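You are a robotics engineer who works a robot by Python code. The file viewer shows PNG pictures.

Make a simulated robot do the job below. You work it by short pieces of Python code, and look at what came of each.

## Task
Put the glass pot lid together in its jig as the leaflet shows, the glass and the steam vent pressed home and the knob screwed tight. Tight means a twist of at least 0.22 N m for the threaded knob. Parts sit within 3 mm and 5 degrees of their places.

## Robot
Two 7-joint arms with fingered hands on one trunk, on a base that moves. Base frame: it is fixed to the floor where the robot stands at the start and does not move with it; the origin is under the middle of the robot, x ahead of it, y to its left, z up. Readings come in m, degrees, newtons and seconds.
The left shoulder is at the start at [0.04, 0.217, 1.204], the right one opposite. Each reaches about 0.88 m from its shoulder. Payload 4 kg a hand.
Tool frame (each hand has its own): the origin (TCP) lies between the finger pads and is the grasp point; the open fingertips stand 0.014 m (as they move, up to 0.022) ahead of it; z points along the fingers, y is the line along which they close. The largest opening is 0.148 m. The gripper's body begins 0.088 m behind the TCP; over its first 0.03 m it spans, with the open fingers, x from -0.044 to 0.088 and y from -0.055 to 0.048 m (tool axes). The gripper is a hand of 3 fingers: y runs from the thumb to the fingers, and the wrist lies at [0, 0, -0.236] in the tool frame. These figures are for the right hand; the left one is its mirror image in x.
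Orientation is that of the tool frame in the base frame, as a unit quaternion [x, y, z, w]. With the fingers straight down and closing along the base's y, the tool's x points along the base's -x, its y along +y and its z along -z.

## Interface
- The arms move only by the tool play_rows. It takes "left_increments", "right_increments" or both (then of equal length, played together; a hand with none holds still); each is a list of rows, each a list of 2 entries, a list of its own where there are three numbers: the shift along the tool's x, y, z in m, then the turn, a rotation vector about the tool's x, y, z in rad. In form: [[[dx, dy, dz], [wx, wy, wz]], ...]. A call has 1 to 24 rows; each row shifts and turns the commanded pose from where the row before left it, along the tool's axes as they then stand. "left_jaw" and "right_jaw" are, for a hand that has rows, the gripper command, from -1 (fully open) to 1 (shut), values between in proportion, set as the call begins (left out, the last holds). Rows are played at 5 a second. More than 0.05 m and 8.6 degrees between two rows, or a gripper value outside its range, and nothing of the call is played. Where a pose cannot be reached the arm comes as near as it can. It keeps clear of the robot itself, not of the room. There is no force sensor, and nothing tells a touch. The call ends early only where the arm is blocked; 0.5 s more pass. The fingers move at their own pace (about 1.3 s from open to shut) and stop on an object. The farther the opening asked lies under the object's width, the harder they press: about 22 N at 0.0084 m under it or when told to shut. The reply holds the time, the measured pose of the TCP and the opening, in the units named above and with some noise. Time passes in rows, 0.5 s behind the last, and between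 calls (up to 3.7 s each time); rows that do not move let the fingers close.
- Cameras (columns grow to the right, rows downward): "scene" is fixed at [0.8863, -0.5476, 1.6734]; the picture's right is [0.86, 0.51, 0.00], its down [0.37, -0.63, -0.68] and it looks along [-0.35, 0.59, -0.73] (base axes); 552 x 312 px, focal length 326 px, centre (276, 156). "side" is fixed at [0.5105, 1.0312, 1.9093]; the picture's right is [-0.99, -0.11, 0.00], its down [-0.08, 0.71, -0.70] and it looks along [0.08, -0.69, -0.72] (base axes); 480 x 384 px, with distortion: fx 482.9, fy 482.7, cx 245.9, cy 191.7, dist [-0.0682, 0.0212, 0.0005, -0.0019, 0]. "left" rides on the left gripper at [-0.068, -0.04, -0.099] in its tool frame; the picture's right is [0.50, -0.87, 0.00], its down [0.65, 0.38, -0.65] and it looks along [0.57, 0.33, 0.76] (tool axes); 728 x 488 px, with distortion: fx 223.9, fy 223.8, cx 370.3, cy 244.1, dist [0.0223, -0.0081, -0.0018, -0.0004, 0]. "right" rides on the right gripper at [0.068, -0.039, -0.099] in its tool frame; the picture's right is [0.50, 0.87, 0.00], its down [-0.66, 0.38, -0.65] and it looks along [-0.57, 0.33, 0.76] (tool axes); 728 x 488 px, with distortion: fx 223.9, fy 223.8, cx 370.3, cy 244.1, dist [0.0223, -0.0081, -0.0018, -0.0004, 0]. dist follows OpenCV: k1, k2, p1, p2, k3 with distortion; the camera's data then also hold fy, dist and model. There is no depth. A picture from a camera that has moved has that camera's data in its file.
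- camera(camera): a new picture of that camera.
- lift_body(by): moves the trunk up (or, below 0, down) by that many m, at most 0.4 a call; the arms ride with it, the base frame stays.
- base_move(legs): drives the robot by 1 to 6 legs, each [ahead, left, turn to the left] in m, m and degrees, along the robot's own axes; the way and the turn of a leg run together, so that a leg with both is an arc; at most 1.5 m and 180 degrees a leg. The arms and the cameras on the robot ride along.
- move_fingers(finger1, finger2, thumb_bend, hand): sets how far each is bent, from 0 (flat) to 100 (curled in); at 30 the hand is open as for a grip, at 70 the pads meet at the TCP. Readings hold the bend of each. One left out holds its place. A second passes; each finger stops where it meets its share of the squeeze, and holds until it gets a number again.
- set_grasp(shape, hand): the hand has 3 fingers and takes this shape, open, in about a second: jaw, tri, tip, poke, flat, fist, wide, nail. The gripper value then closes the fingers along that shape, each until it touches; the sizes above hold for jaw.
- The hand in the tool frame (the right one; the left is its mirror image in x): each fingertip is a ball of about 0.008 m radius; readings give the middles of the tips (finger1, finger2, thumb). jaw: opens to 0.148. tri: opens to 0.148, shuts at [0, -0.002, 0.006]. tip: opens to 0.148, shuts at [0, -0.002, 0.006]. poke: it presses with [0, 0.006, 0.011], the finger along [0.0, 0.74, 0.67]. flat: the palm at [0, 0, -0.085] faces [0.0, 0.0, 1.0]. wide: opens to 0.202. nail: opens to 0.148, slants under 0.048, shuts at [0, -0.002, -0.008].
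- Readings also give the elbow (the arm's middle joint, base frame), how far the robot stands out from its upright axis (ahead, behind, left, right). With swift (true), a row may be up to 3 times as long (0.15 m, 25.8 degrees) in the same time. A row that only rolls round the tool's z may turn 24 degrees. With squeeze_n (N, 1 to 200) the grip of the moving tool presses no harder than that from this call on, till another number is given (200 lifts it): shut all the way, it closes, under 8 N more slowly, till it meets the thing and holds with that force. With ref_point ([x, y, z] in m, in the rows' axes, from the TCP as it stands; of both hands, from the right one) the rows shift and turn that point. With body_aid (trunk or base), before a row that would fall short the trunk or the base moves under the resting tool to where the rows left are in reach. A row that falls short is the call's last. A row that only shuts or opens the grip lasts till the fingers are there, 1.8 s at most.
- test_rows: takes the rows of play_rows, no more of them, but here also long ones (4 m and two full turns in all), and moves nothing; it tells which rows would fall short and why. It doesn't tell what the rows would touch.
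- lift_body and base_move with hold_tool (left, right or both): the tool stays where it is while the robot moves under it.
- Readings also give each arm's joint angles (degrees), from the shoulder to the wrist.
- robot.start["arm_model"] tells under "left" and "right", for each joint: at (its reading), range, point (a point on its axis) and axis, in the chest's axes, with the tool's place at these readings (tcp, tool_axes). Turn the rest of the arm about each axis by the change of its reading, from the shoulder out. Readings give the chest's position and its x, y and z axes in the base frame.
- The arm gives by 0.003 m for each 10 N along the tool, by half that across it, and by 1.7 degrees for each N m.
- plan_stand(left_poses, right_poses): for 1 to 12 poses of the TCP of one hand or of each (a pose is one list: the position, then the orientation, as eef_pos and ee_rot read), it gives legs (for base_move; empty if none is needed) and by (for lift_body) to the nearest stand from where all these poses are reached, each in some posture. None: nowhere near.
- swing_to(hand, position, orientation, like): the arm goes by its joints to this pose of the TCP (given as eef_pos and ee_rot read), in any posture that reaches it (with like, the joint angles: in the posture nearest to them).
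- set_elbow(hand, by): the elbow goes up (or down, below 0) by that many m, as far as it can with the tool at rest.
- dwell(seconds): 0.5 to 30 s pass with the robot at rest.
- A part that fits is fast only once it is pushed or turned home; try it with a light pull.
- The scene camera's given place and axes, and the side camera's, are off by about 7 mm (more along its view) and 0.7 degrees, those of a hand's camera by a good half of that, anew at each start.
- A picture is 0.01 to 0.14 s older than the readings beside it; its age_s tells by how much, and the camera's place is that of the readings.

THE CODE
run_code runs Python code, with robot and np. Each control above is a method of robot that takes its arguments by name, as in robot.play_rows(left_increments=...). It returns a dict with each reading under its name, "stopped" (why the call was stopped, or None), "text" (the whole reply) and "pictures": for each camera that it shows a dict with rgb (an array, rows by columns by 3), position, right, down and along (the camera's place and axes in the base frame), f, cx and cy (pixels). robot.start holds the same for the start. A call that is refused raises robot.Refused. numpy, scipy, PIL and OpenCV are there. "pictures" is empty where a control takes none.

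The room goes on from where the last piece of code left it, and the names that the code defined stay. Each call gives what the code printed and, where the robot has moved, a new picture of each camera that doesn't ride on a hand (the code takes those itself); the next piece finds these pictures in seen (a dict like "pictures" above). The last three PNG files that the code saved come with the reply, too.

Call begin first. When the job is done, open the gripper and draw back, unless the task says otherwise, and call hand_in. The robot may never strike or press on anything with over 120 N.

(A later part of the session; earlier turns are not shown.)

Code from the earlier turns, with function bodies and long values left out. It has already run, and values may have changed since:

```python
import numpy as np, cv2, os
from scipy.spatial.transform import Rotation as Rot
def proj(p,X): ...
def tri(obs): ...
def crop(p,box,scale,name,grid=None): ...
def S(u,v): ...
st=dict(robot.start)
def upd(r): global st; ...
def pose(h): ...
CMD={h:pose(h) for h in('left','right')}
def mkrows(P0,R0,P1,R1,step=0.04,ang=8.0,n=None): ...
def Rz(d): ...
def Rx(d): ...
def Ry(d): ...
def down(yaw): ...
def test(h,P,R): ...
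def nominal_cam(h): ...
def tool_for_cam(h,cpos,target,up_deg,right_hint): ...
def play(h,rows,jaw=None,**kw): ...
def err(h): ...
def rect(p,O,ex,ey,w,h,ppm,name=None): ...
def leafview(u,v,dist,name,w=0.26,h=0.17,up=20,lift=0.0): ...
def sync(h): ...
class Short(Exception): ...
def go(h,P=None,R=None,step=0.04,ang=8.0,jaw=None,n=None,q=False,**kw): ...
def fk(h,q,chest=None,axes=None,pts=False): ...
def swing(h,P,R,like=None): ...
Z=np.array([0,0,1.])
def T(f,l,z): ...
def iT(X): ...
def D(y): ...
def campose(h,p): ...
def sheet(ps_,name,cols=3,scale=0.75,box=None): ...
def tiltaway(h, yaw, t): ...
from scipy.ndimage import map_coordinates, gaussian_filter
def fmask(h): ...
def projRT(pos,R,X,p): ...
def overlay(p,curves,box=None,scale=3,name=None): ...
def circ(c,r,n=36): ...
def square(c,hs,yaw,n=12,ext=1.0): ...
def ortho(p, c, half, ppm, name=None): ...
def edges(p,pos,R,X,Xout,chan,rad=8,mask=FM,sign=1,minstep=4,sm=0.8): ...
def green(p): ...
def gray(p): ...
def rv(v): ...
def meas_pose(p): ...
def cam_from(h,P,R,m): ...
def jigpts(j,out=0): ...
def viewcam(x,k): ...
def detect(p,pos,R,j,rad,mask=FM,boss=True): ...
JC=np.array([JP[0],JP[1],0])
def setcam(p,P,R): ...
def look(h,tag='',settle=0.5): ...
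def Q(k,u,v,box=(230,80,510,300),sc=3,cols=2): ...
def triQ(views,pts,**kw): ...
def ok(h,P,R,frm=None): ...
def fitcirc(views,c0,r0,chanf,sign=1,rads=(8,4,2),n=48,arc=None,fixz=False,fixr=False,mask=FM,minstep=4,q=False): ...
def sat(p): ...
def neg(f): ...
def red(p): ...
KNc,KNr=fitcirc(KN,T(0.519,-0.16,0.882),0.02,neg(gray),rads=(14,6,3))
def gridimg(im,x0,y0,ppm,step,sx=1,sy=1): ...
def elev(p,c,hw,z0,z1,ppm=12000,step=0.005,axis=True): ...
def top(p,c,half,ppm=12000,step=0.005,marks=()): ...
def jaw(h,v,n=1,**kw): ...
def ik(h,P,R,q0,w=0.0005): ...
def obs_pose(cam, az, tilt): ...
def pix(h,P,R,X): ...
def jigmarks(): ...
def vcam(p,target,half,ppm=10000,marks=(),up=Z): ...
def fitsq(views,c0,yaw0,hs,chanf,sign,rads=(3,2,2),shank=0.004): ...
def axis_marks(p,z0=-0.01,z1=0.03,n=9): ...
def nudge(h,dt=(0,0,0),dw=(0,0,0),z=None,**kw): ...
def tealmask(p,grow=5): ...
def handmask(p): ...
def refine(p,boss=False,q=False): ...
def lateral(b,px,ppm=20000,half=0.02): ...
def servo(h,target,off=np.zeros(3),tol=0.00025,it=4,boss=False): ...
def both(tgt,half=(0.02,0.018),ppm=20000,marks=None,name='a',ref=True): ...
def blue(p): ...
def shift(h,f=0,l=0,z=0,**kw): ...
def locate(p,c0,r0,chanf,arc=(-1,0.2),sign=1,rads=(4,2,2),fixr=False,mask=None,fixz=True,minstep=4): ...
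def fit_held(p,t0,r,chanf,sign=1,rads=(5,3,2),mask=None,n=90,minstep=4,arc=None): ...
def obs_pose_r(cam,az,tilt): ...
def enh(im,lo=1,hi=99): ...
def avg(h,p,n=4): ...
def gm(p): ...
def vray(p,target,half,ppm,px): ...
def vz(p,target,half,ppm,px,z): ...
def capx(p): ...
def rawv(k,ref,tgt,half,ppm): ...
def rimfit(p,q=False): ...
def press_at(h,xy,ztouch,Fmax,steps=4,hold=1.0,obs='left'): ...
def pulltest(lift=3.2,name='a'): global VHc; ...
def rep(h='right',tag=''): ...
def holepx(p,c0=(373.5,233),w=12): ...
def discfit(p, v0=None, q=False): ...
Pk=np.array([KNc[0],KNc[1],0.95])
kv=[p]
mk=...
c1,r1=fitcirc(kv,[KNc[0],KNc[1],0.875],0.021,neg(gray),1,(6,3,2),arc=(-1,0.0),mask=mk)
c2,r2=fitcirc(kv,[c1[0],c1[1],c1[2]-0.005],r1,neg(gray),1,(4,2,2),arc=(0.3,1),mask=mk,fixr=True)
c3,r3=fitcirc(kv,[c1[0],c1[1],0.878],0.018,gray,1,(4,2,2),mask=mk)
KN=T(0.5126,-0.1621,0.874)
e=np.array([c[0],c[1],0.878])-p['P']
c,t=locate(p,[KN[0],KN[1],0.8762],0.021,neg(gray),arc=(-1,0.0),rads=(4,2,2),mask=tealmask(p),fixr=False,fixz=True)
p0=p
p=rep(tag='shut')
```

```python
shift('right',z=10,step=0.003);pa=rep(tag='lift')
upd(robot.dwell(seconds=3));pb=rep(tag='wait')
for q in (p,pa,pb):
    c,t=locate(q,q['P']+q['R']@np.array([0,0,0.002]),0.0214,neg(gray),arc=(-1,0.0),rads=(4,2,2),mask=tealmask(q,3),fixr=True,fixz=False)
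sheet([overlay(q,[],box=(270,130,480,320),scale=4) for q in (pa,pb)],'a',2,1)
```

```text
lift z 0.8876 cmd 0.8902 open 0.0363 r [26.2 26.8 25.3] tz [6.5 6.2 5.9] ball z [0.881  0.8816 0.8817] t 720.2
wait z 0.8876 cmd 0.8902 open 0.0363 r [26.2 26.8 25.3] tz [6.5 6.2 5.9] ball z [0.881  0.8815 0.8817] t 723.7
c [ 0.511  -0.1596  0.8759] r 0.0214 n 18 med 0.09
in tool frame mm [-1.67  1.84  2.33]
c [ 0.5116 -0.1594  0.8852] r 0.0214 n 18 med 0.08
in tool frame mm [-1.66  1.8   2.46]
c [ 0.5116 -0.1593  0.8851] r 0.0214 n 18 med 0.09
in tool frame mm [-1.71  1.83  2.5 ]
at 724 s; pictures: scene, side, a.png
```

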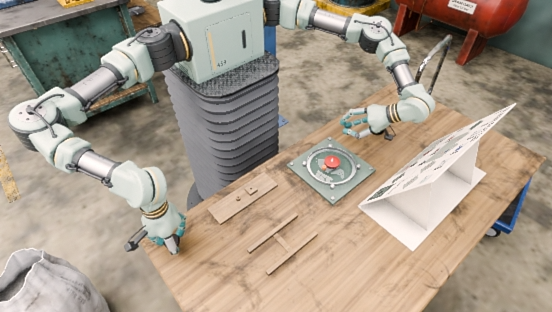

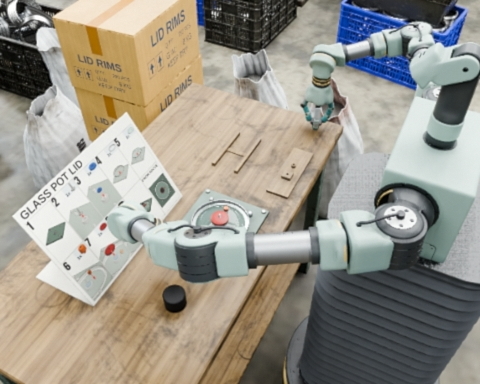

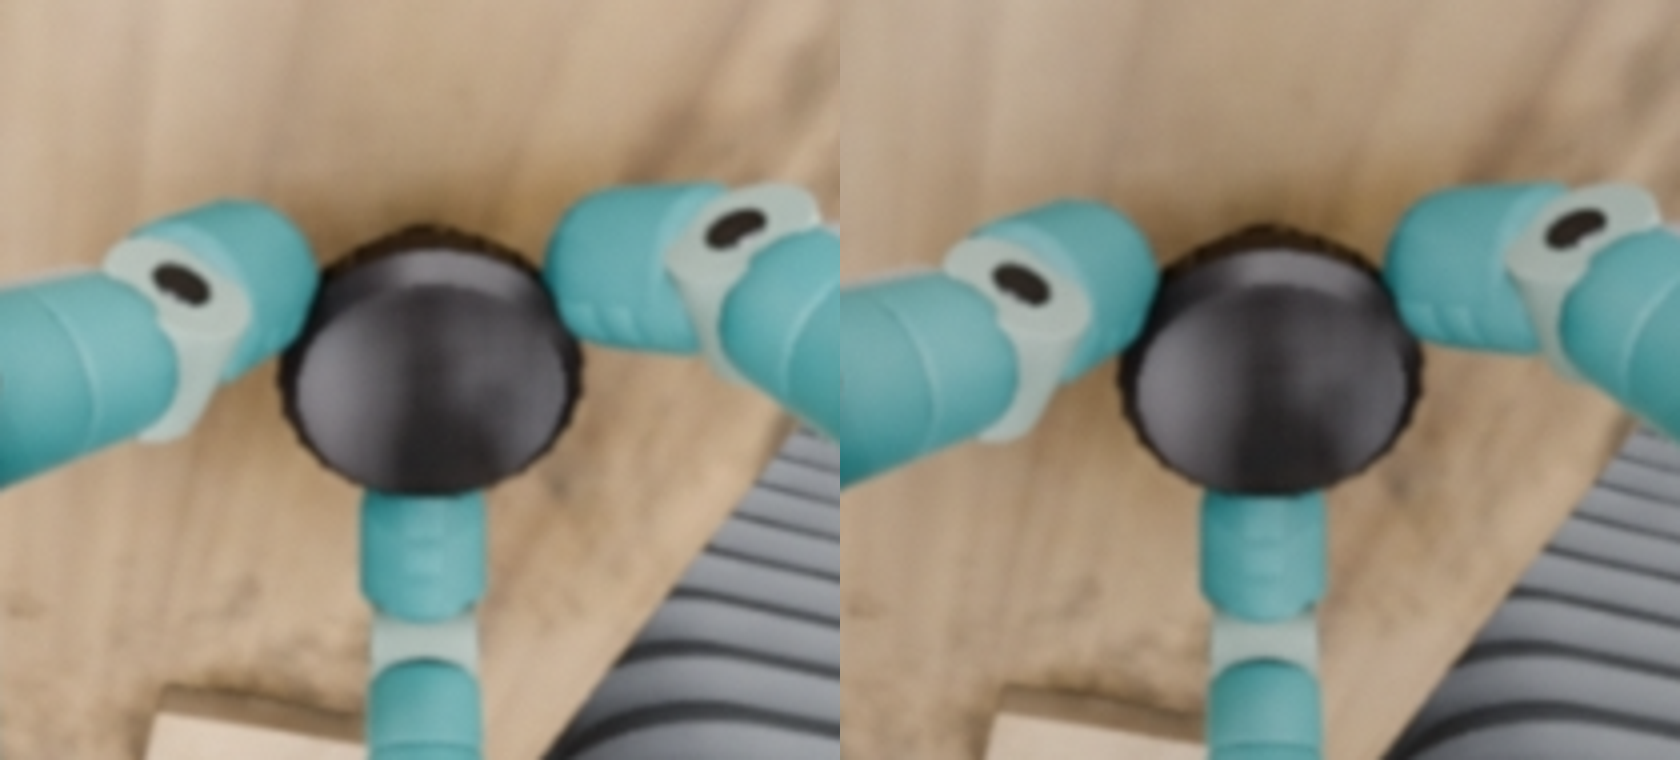

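```python
go('right',[CMD['right'][0][0],CMD['right'][0][1],0.96],step=0.015,q=True)
go('right',[JC[0],JC[1],0.96],step=0.03)
go('right',[JC[0],JC[1],0.937],step=0.01,q=True)
KV=[];tg=JC+[0,0,0.913];ims=[]
for y in (80,125,170,215,260,290):
    if y!=80:
        if not ok('right',CMD['right'][0],D(y)): break
        go('right',None,D(y),q=True)
    p=look('right');refine(p);pl_=look('left',settle=0);KV.append((y,p,pl_));print(y,st['right_joint angles'])
    ims.append(vcam(pl_,tg,(0.028,0.028),11000,[axis_marks(p,0,0.04),circ(JC+[0,0,0.9],0.0025,12)]))
sheet(ims,'a',3,1)
```

```text
right at [0.7074 0.1415 0.9618] err mm [ 20.4 -10.6   1.8] deg [ 0.4 -0.2 -2.4] open 0.0363 t 730.3
refine n [12 11  6 10] med 0.32 d [ 0.1 -0.8 -0.6 -0.1 -0.3  0.5] tcp-jig mm [ 23.26  -2.88 936.96] vs cmd [23.3 -2.9 -0. ]
80 [88.5, -1.7, -95.1, 69.8, -121.2, 101.4, 52.8]
refine n [16 10  9 13] med 0.22 d [-0.2 -0.2  0.1 -0.1 -0.2  1. ] tcp-jig mm [ 23.91  -2.79 936.79] vs cmd [23.9 -2.8 -0.2]
125 [91.2, -2.2, -99.8, 69.3, -114.6, 96.7, 9.2]
refine n [15 13  8 11] med 0.2 d [ 0.5 -0.3 -0.4 -0.2 -0.4  0.5] tcp-jig mm [ 23.3   -2.61 937.02] vs cmd [23.3 -2.6  0. ]
170 [93.5, -2.6, -103.9, 69.6, -109.5, 92.9, -34.1]
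refine n [13 13  5  9] med 0.23 d [ 0.6 -0.2 -0.3  0.4 -0.5  0.1] tcp-jig mm [ 22.92  -2.44 937.68] vs cmd [22.9 -2.4  0.7]
215 [95.4, -2.9, -106.9, 69.9, -105.2, 89.6, -78.1]
refine n [12  3 14  5] med 0.28 d [ 0.  -0.4 -0.3  0.3 -0.2 -0.7] tcp-jig mm [ 23.54  -2.14 936.73] vs cmd [23.5 -2.1 -0.3]
260 [96.8, -3.7, -109.7, 69.3, -101.6, 87.4, -123.0]
refine n [ 4 11 10  9] med 0.37 d [-0.1 -0.9 -0.5 -0.3 -0.3 -0.6] tcp-jig mm [ 22.76  -2.17 937.23] vs cmd [22.8 -2.2  0.2]
290 [97.6, -4.0, -111.1, 69.2, -99.7, 86.2, -152.9]
at 743 s; pictures: scene, side, a.png
```

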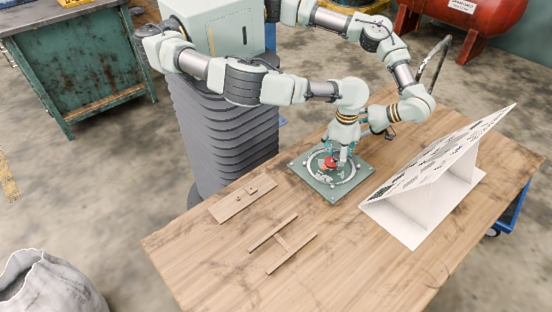

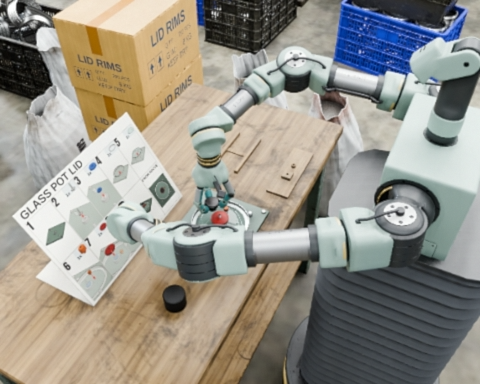

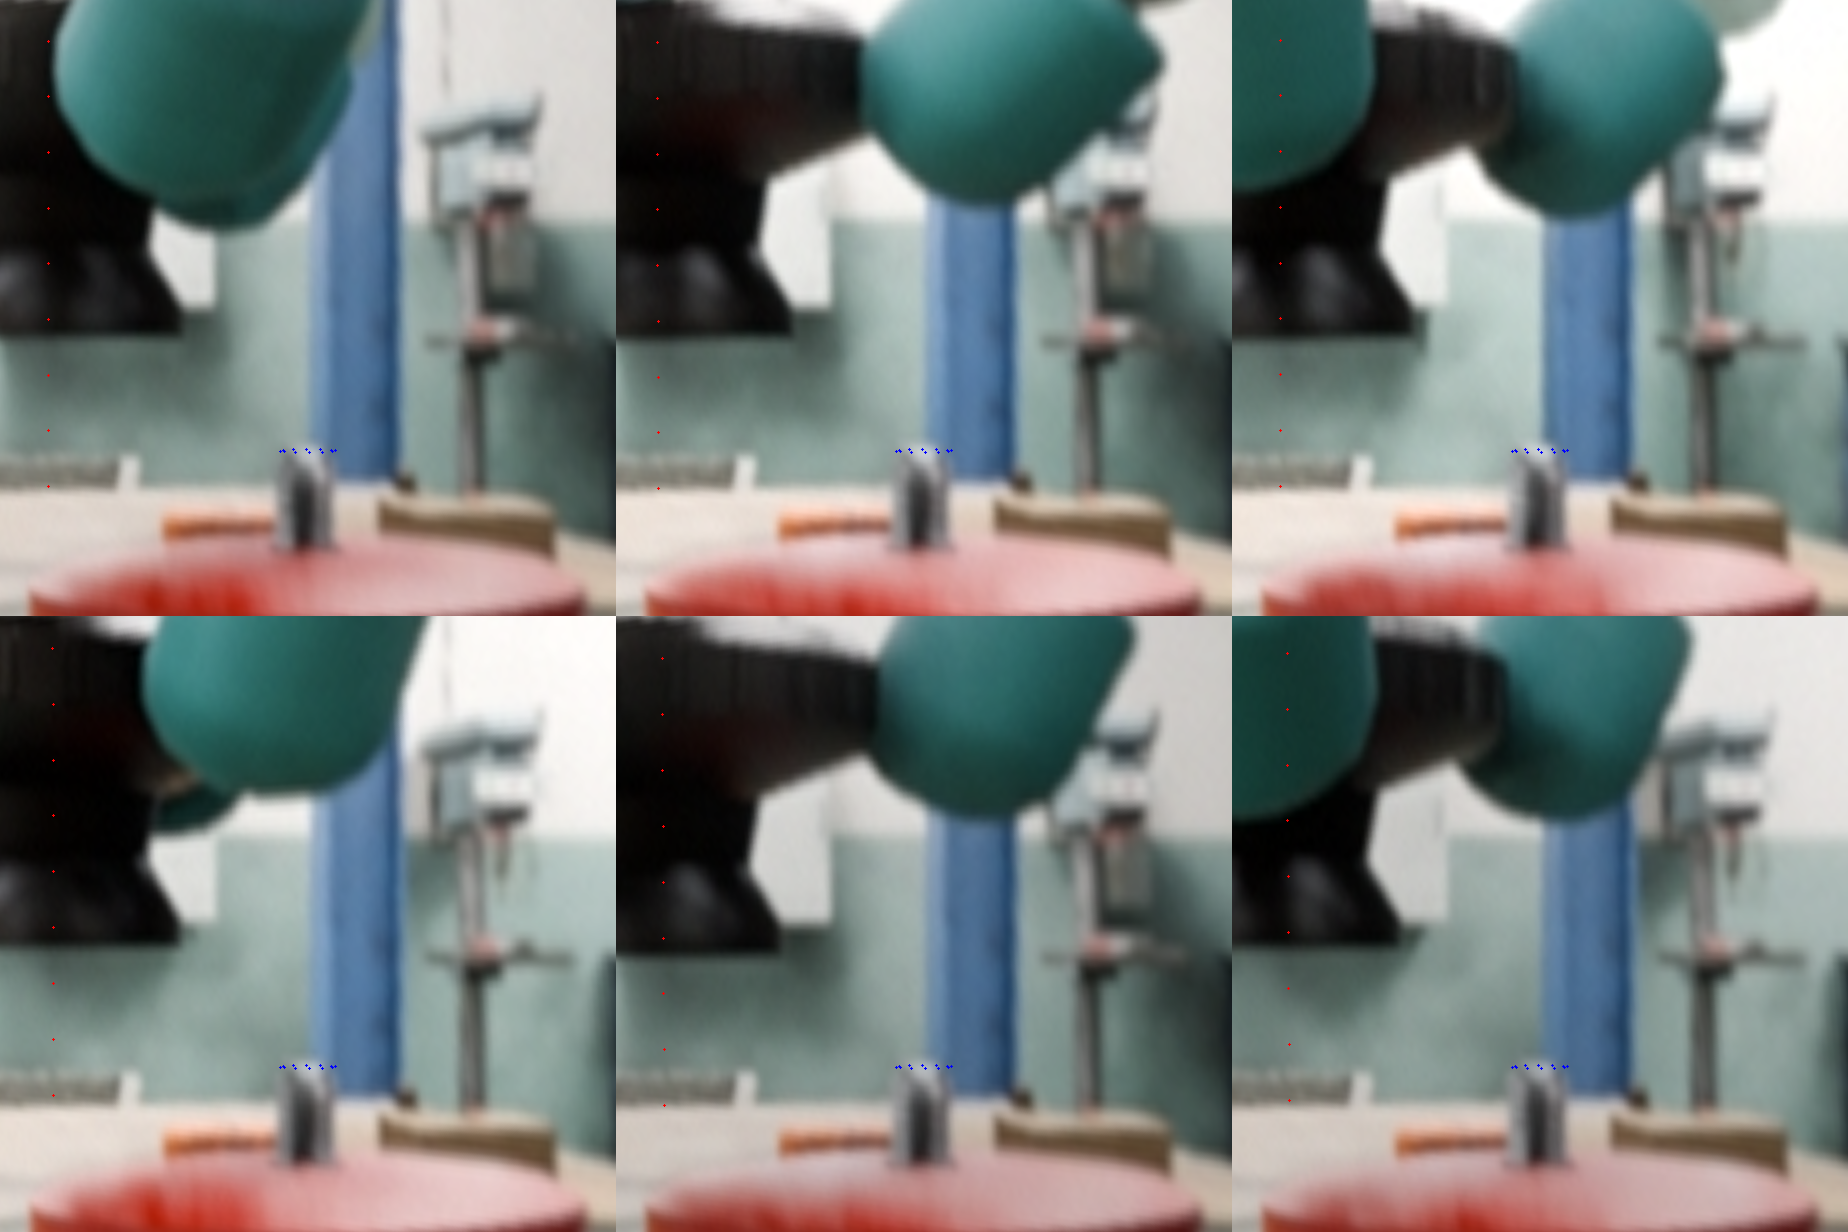

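```python
es=[]
for y,p,pl_ in KV:
    es.append(np.degrees(Rot.from_matrix(p['R']@p['cmd'][1].T).as_rotvec()))
print(np.round(es,2))
ey=np.mean(es,0)[2]
Pm=np.mean([p['P'] for y,p,_ in KV],0)
CMD['right']=(Pm,rv([0,0,np.radians(ey)])@CMD['right'][1])
go('right',[JC[0],JC[1],0.937],D(290),step=0.008)
p=look('right');refine(p);pl_=look('left',settle=0);KV.append((290,p,pl_))
def footmeas(p,pl_,zt=0.027):
    # side view: edges of the foot/neck relative to the tool axis, mm (picture right positive)
    c=p['P']+p['R'][:,2]*0.02;ppm=20000;hw,hh=0.018,0.012
    im=vcam(pl_,c,(hw,hh),ppm);g=im.astype(float).mean(2)
    out=[]
    for row in range(0,g.shape[0],10):
        s=gaussian_filter(g[max(0,row-3):row+4].mean(0),2)
        if s[330:390].mean()>75: continue
        ed=[]
        for sg in (-1,1):
            idx=360+sg*np.arange(130,300);d=np.gradient(s[idx]);k=np.argmax(d);ed.append((idx[k]-359.5)/ppm*1000 if d[k]>1.0 else np.nan)
        out.append((20+(row-hh*ppm)/ppm*1000,ed[0],ed[1]))
    return np.array(out),im
ims=[]
for y,p,pl_ in KV:
    o,im=footmeas(p,pl_);ims.append(im)
    sel=(o[:,0]>21)&(o[:,0]<26.1)
    d=p['P']-pl_['position'];d[2]=0;d/=np.linalg.norm(d);r=np.cross(d,Z)
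    print(y,'dir in tool',(p['R'].T@r)[:2].round(2),'mid',np.nanmedian((o[sel,1]+o[sel,2])/2).round(2),((o[sel,1]+o[sel,2])/2).round(1))
sheet(ims,'a',4,0.62)
```

```text
[[ 0.37 -0.19 -2.48]
 [ 0.5  -0.04 -2.4 ]
 [ 0.22 -0.06 -2.65]
 [ 0.55 -0.08 -2.56]
 [ 0.4   0.13 -2.48]
 [ 0.37  0.2  -2.54]]
right at [0.6861 0.1523 0.9377] err mm [-0.9  0.2  0.7] deg [ 0.2  0.1 -0.2] open 0.0359 t 743.6
refine n [ 6 15 13  9] med 0.37 d [ 0.   0.4  0.2  0.6  0.1 -0.7] tcp-jig mm [ -0.94  -0.07 937.13] vs cmd [-0.9 -0.1  0.1]
80 dir in tool [0.11 0.99] mid 0.12 [0.2 0.1 0.2 0.1 1.8 0.1 0.1 0.1 0.1 0.2]
125 dir in tool [-0.63  0.78] mid 0.25 [0.3 0.3 0.2 0.3 1.8 0.2 0.2 0.2 0.1 0.2]
170 dir in tool [-0.99  0.11] mid 0.75 [0.1 0.  0.1 1.6 1.8 0.1 0.8 0.8 0.7 0.8]
215 dir in tool [-0.78 -0.63] mid -0.41 [-0.4 -0.4 -0.4 -0.5  0.9  1.  -0.4 -0.4 -0.5 -0.5]
260 dir in tool [-0.11 -0.99] mid -1.33 [-1.2 -1.2 -1.3 -1.3 -1.3 -1.3 -1.3 -1.4 -1.4 -1.4]
290 dir in tool [ 0.4  -0.91] mid -0.47 [-0.4 -0.5 -0.4 -0.2 -0.2 -0.1 -1.8 -0.6 -0.8 -0.9]
290 dir in tool [ 0.55 -0.84] mid -1.74 [-1.8 -1.7 -1.9 -1.8 -1.8 -0.1  0.  -0.1 -1.8 -1.5]
at 744 s; pictures: scene, side, a.png
```

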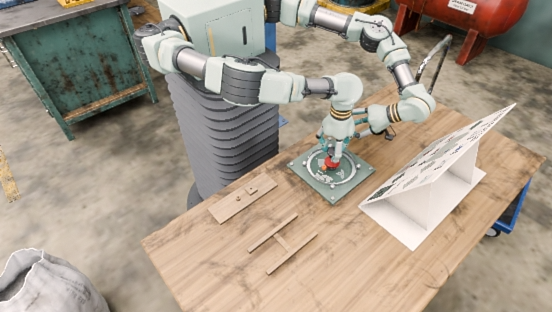

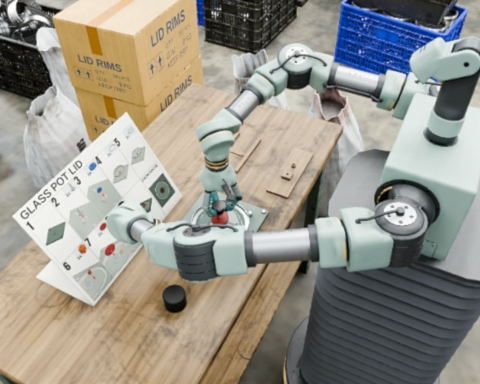

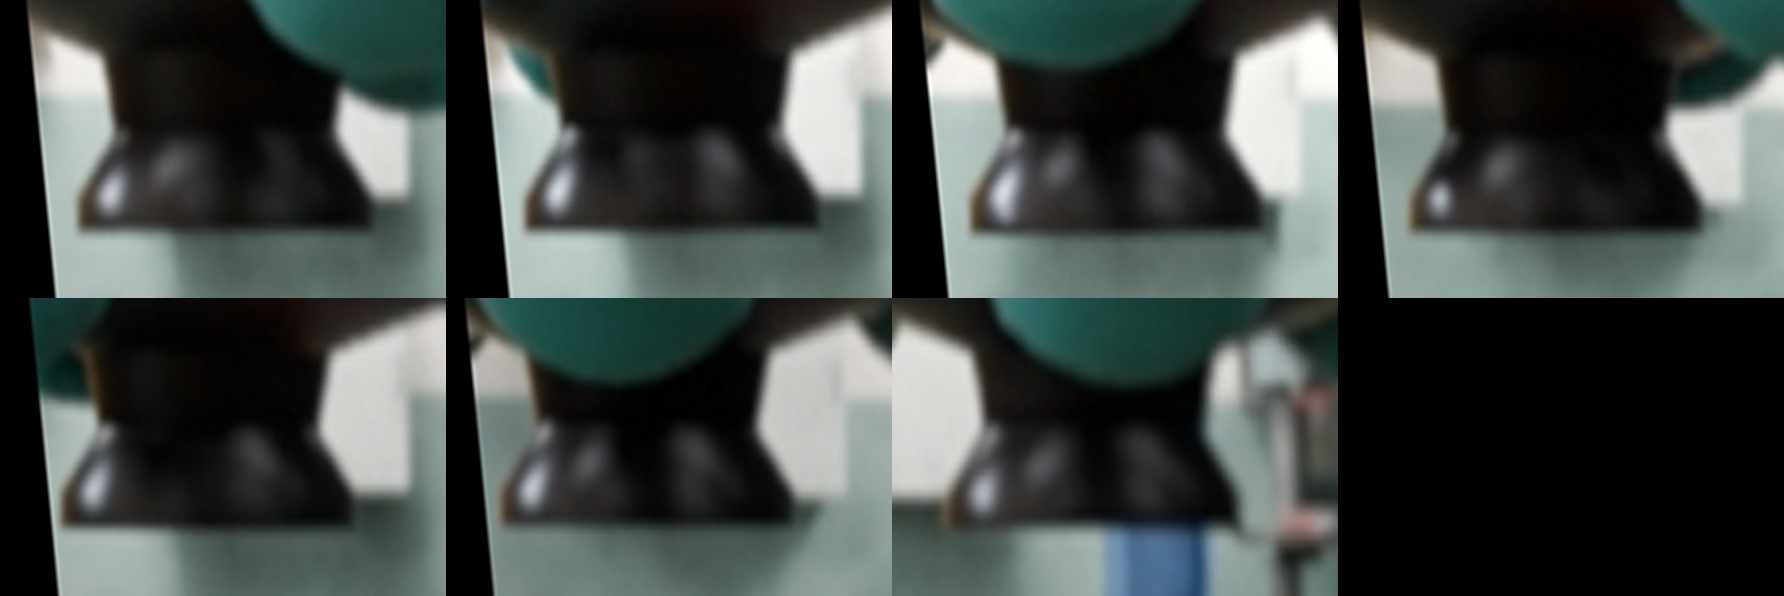

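```python
KO=np.array([-0.00065,0.00075,0.0263])
go('right',JC+[0,0,0.9045]-D(290)@KO,D(290),step=0.004,q=True)
p=servo('right',JC+[0,0,0.902],KO,tol=0.0002,it=4)
pl_=look('left',settle=0);tg=JC+[0,0,0.903]
im=vcam(pl_,tg,(0.028,0.02),16000,[circ(p['P']+p['R']@KO,0.0118,36),circ(JC+[0,0,0.9],0.0025,12)])
sheet([im,vcam(p,tg+[0,0,0.01],(0.028,0.02),16000)],'a',2,1)
```

```text
servo err mm [ 0.73  0.3  -2.83]
  servo err mm [ 0.1  -0.15 -0.21]
at 746 s; pictures: scene, side, a.png
```

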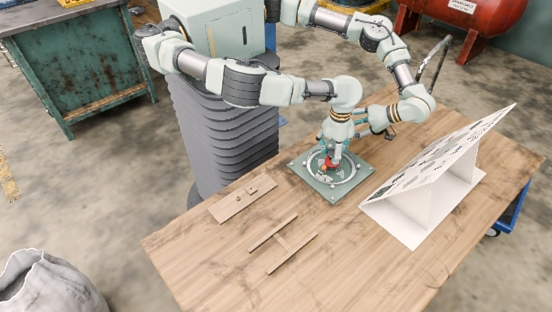

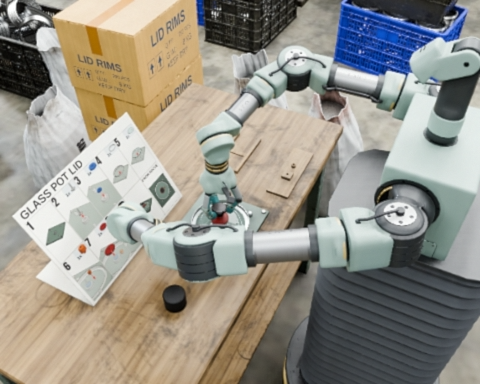

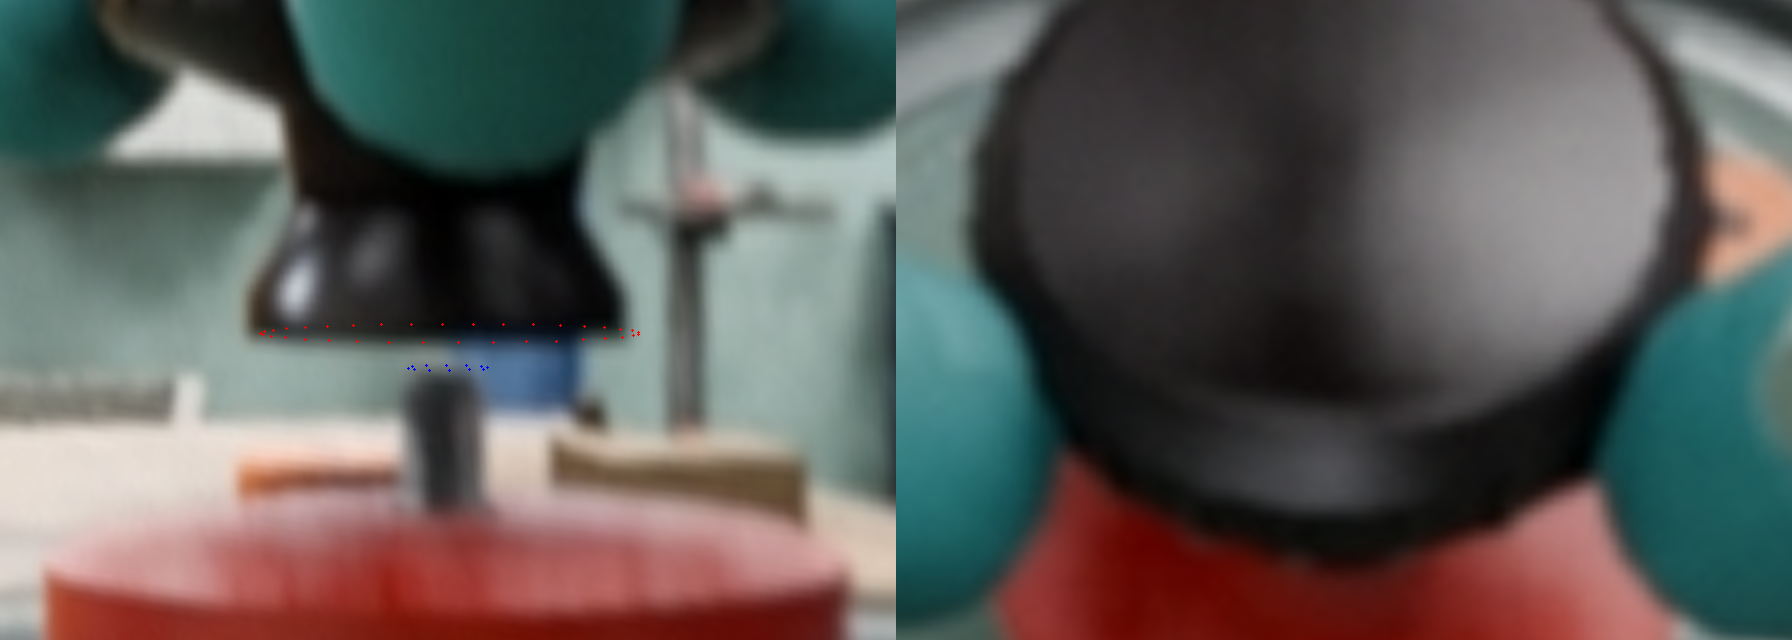

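```python
def footz(pl_,x=(-0.0095,-0.005),z0=0.887,z1=0.905):
    # lower edge of the knob's foot in the side view, left part
    ppm=20000;im=vcam(pl_,JC+[0,0,0.896],(0.015,0.010),ppm).astype(float)
    s=gaussian_filter(im[:,int((x[0]+0.015)*ppm):int((x[1]+0.015)*ppm),0].mean(1),2)
    lo=np.percentile(s[:60],50)
    d=np.gradient(s);k0=np.argmax(s[40:]>lo+35)+40;k=k0-10+np.argmax(d[k0-10:k0+20])
    return 0.896-(k-200)/ppm
def state(tag=''):
    p=look('right');refine(p,q=True);pl_=look('left',settle=0)
    f=p['P']+p['R']@KO;er=np.degrees(Rot.from_matrix(p['R']@CMD['right'][1].T).as_rotvec())
    print(tag,'foot(model)',(iT(f-JC)*1000).round(1),'seen z',round(footz(pl_)*1000,1),'give',(iT(p['P']-CMD['right'][0])*1000).round(1),'rot',er.round(2),'open',st['right_opening'],'t',st['clock'])
    return p,pl_
def sv(pl_,z=0.901): return vcam(pl_,JC+[0,0,z],(0.028,0.02),11000)
print(footz(pl_))
ims=[]
shift('right',f=-0.3,z=-1.5,n=2);p,pl_=state();ims.append(sv(pl_))
for i in range(5):
    shift('right',z=-1.2,n=2);p,pl_=state();ims.append(sv(pl_))
    if footz(pl_)-(CMD['right'][0][2]-0.0263)>0.0016: print('stopped');break
sheet(ims,'a',3,1)
```

```text
0.9017000000000001
 foot(model) [ -0.6   0.5 900.8] seen z 900.0 give [-0.8  0.1  0.3] rot [ 0.47  0.29 -0.08] open 0.0359 t 747.4
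 foot(model) [ -0.7   0.3 900.1] seen z 899.4 give [-0.9 -0.1  0.8] rot [ 0.37  0.24 -0.08] open 0.0359 t 748.5
 foot(model) [ -0.5   0.4 898.5] seen z 902.5 give [-0.8 -0.   0.5] rot [ 0.39  0.19 -0.03] open 0.0359 t 750.0
stopped
at 750 s; pictures: scene, side, a.png
```

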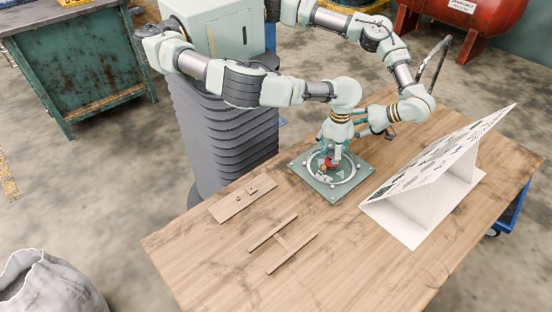

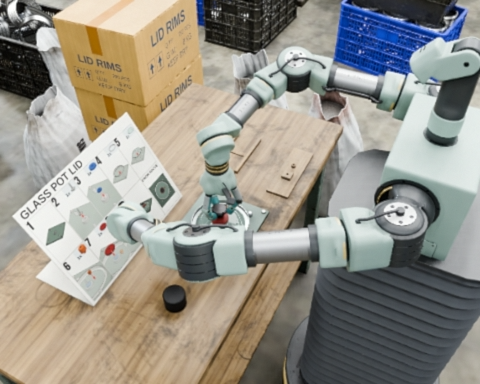

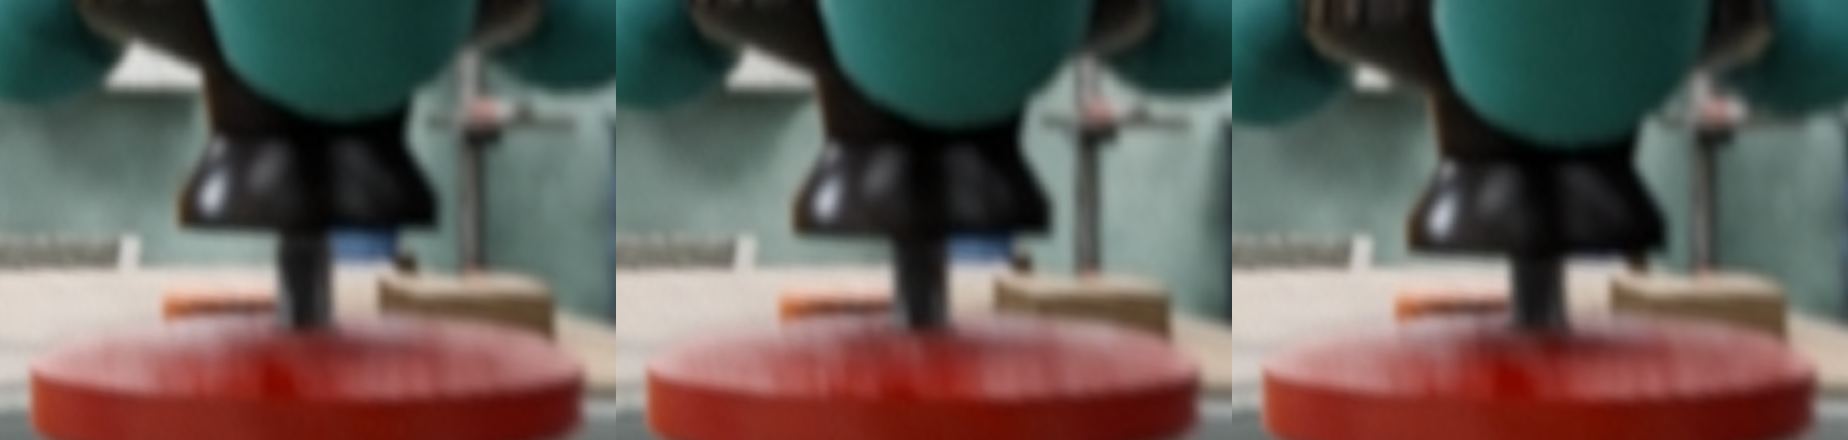

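```python
def footz(pl_,x=(-0.006,-0.004)):
    ppm=20000;im=vcam(pl_,JC+[0,0,0.895],(0.015,0.010),ppm).astype(float)
    s=gaussian_filter(im[:,int((x[0]+0.015)*ppm):int((x[1]+0.015)*ppm),0].mean(1),2)
    k0=np.argmax(s[40:]>85)+40;d=np.gradient(s);a=max(0,k0-25);k=a+np.argmax(d[a:k0+15])
    return 0.895-(k-200)/ppm
print(footz(pl_))
ims=[]
for i in range(6):
    shift('right',f=0.2 if i==0 else 0,l=-0.2 if i==0 else 0,z=-1.2,n=2);p,pl_=state();ims.append(sv(pl_))
    if footz(pl_)-(CMD['right'][0][2]-0.0263)>0.0014 or p['P'][2]-CMD['right'][0][2]>0.0018: print('stopped');break
sheet(ims,'a',3,1)
```

```text
0.8976500000000001
 foot(model) [ -0.3  -0.1 897.1] seen z 896.0 give [-0.6 -0.4  0.2] rot [ 0.48  0.27 -0.08] open 0.0359 t 751.1
 foot(model) [ -0.5   0.5 896.1] seen z 894.9 give [-1.   0.3  0.5] rot [ 0.38  0.16 -0.08] open 0.0359 t 752.5
 foot(model) [  0.1   0.6 895.6] seen z 894.9 give [-0.3  0.4  1.1] rot [ 0.46  0.2  -0.1 ] open 0.0367 t 753.9
 foot(model) [  0.    0.6 895.2] seen z 895.0 give [-0.4  0.3  2. ] rot [ 0.51  0.15 -0.09] open 0.0371 t 754.9
stopped
at 755 s; pictures: scene, side, a.png
```

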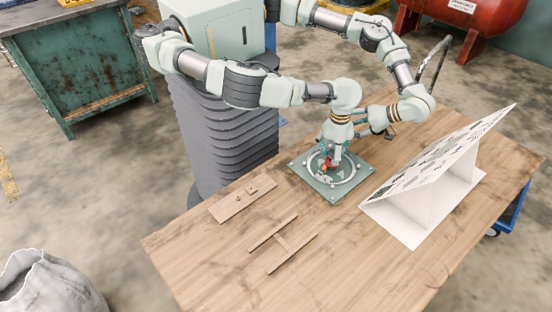

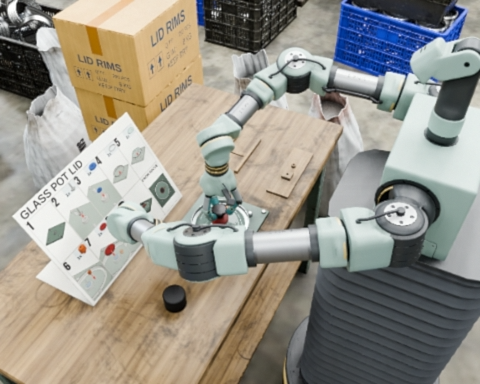

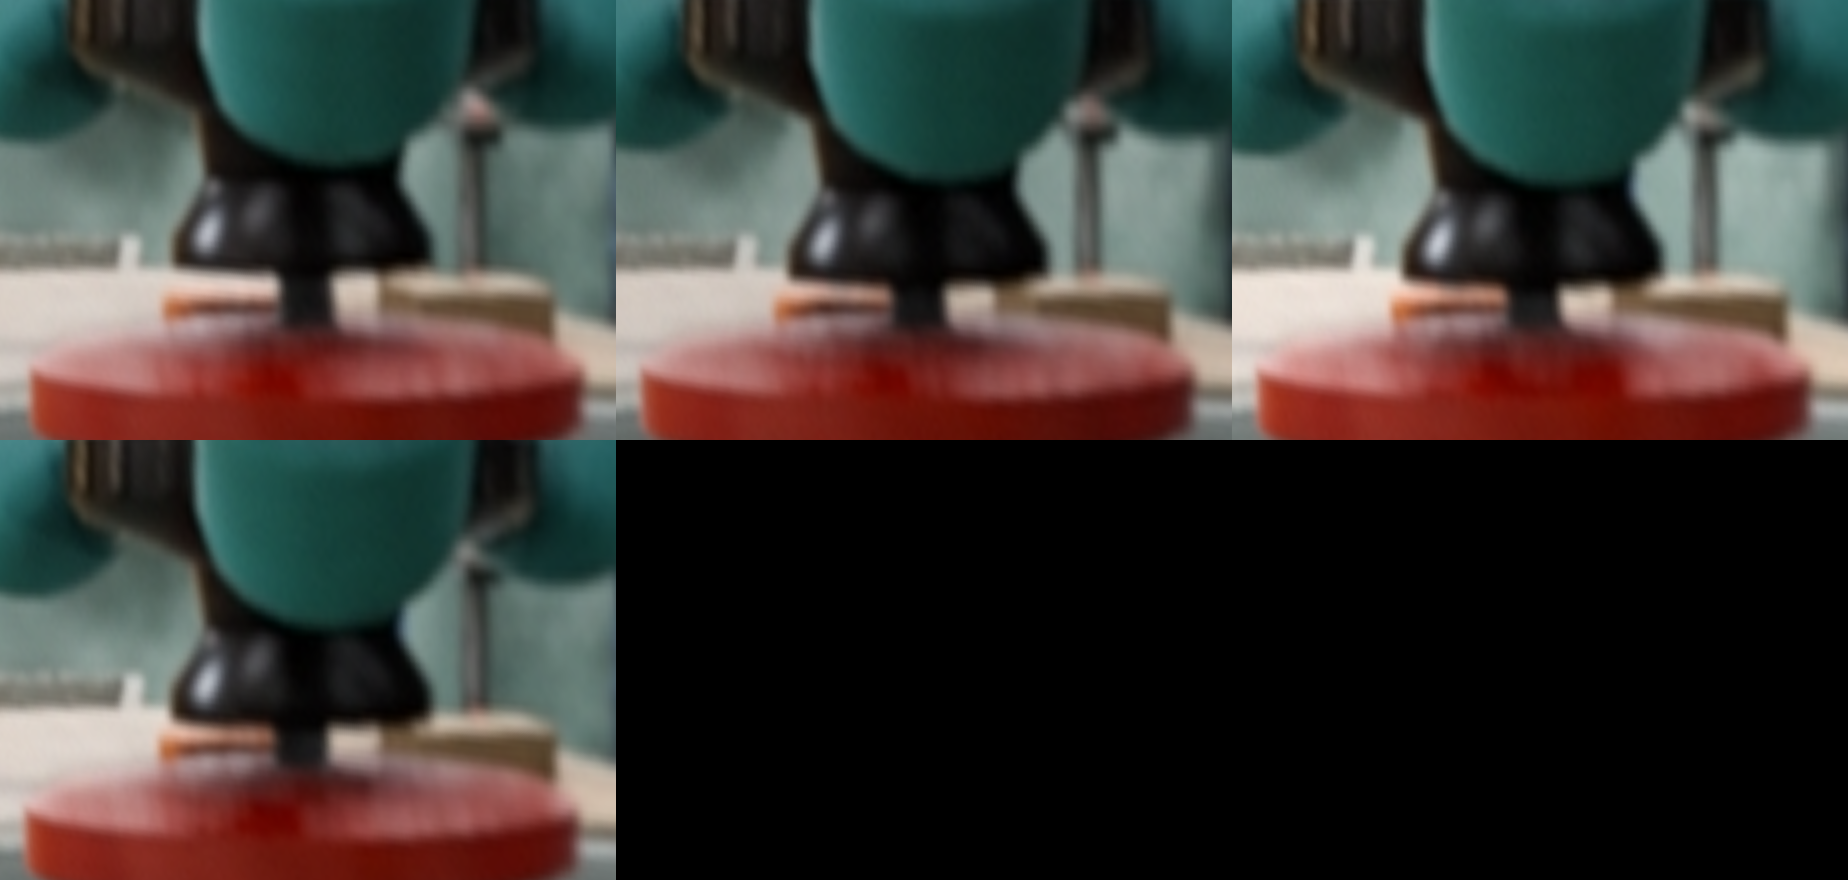

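```python
AX=CMD['right'][0]+CMD['right'][1]@KO;print(iT(AX-JC)*1000)
YAW=290
def turn(dy,dz=0.0,ang=8.0,**kw):
    global YAW,AX
    YAW+=dy;AX=AX+[0,0,dz/1000];R=D(YAW)
    go('right',AX-R@KO,R,ang=ang,q=True,**kw)
ims=[];KP=[p]
for i in range(3):
    turn(-40,-0.2);p,pl_=state(str(YAW));ims.append(sv(pl_));KP.append(p);print('   ',st['right_fingertips'],st['right_joint angles'][-1])
ims+=[cv2.resize(q['rgb'][165:275,298:452],(616,440),interpolation=cv2.INTER_CUBIC) for q in KP[1:]]
sheet(ims,'a',3,1)
```

```text
[  0.5607   0.0658 893.2561]
250 foot(model) [ -0.    0.6 895. ] seen z 894.6 give [-0.5  0.3  2. ] rot [ 0.46 -0.02  0.26] open 0.0371 t 756.9
    [[0.0225, 0.0134, 0.0065], [-0.0232, 0.0128, 0.0047], [-0.0007, -0.0247, 0.0062]] -109.5
210 foot(model) [  0.4   0.8 895.2] seen z 894.6 give [-0.1  0.5  2.4] rot [ 0.39 -0.19  0.23] open 0.0355 t 759.0
    [[0.0225, 0.0134, 0.0065], [-0.0248, 0.0129, 0.0047], [-0.0007, -0.0247, 0.0062]] -69.7
170 foot(model) [  0.7   0.7 895.3] seen z 894.8 give [0.  0.5 2.6] rot [ 0.15 -0.37  0.12] open 0.0352 t 760.9
    [[0.0225, 0.0134, 0.0065], [-0.0248, 0.0129, 0.0047], [-0.0007, -0.0247, 0.0062]] -30.6
at 761 s; pictures: scene, side, a.png
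```

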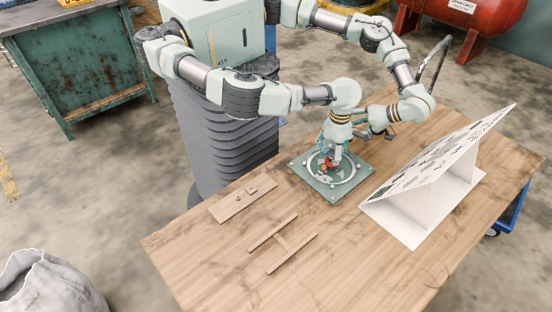

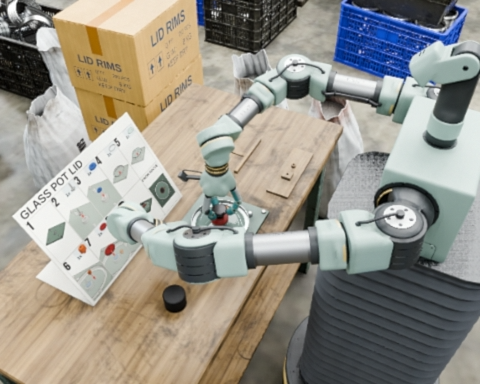

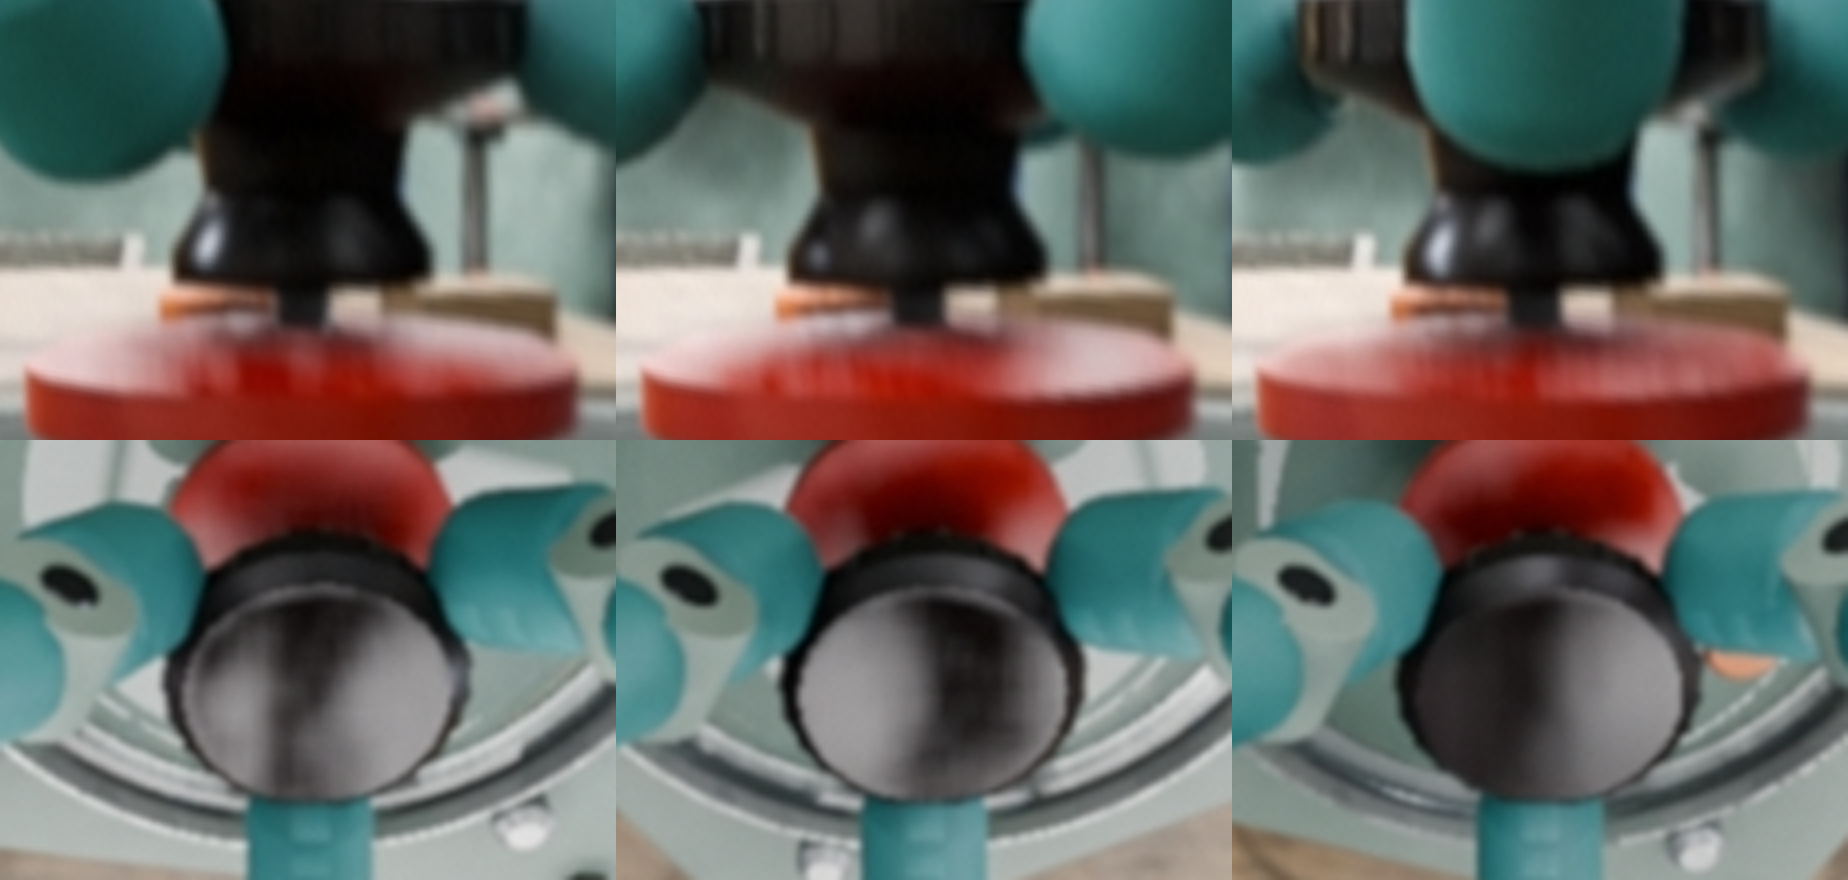

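```python
ims=[]
for i in range(5):
    turn(-38,0.0);p,pl_=state(str(YAW));ims.append(sv(pl_));KP.append(p);print('   ',st['right_fingertips'],st['right_joint angles'][-1])
    er=np.degrees(Rot.from_matrix(p['R']@CMD['right'][1].T).as_rotvec())
    if er[2]>0.8: break
sheet(ims,'a',3,1)
```

```text
132 foot(model) [  1.2   0.1 894.9] seen z 894.6 give [ 0.6 -0.2  2.2] rot [ 0.38 -0.3   0.37] open 0.0353 t 762.9
    [[0.0225, 0.0134, 0.0065], [-0.0231, 0.0136, 0.0056], [-0.0007, -0.0247, 0.0062]] 6.1
94 foot(model) [  1.   -0.3 895.2] seen z 893.1 give [ 0.4 -0.6  2.5] rot [ 0.33 -0.25  0.22] open 0.0353 t 764.9
    [[0.0225, 0.0134, 0.0065], [-0.0231, 0.0136, 0.0056], [-0.0007, -0.0247, 0.0062]] 43.1
56 foot(model) [  0.5   0.1 894.8] seen z 894.5 give [-0.1  0.   2.1] rot [ 0.03 -0.18  0.19] open 0.0354 t 766.9
    [[0.0225, 0.0134, 0.0065], [-0.0231, 0.0136, 0.0056], [-0.0007, -0.0247, 0.0062]] 79.7
18 foot(model) [  0.   -0.8 894.9] seen z 892.7 give [-0.5 -0.9  2.2] rot [0.02 0.09 0.22] open 0.0349 t 769.0
    [[0.0225, 0.0134, 0.0065], [-0.0235, 0.0132, 0.0047], [-0.0007, -0.0247, 0.0062]] 114.6
-20 foot(model) [ -0.1  -0.1 894.6] seen z 892.8 give [-0.6 -0.2  1.9] rot [ 0.2  -0.02  0.02] open 0.035 t 770.9
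    [[0.0225, 0.0134, 0.0065], [-0.0235, 0.0132, 0.0047], [-0.0007, -0.0247, 0.0062]] 150.0
at 771 s; pictures: scene, side, a.png
```

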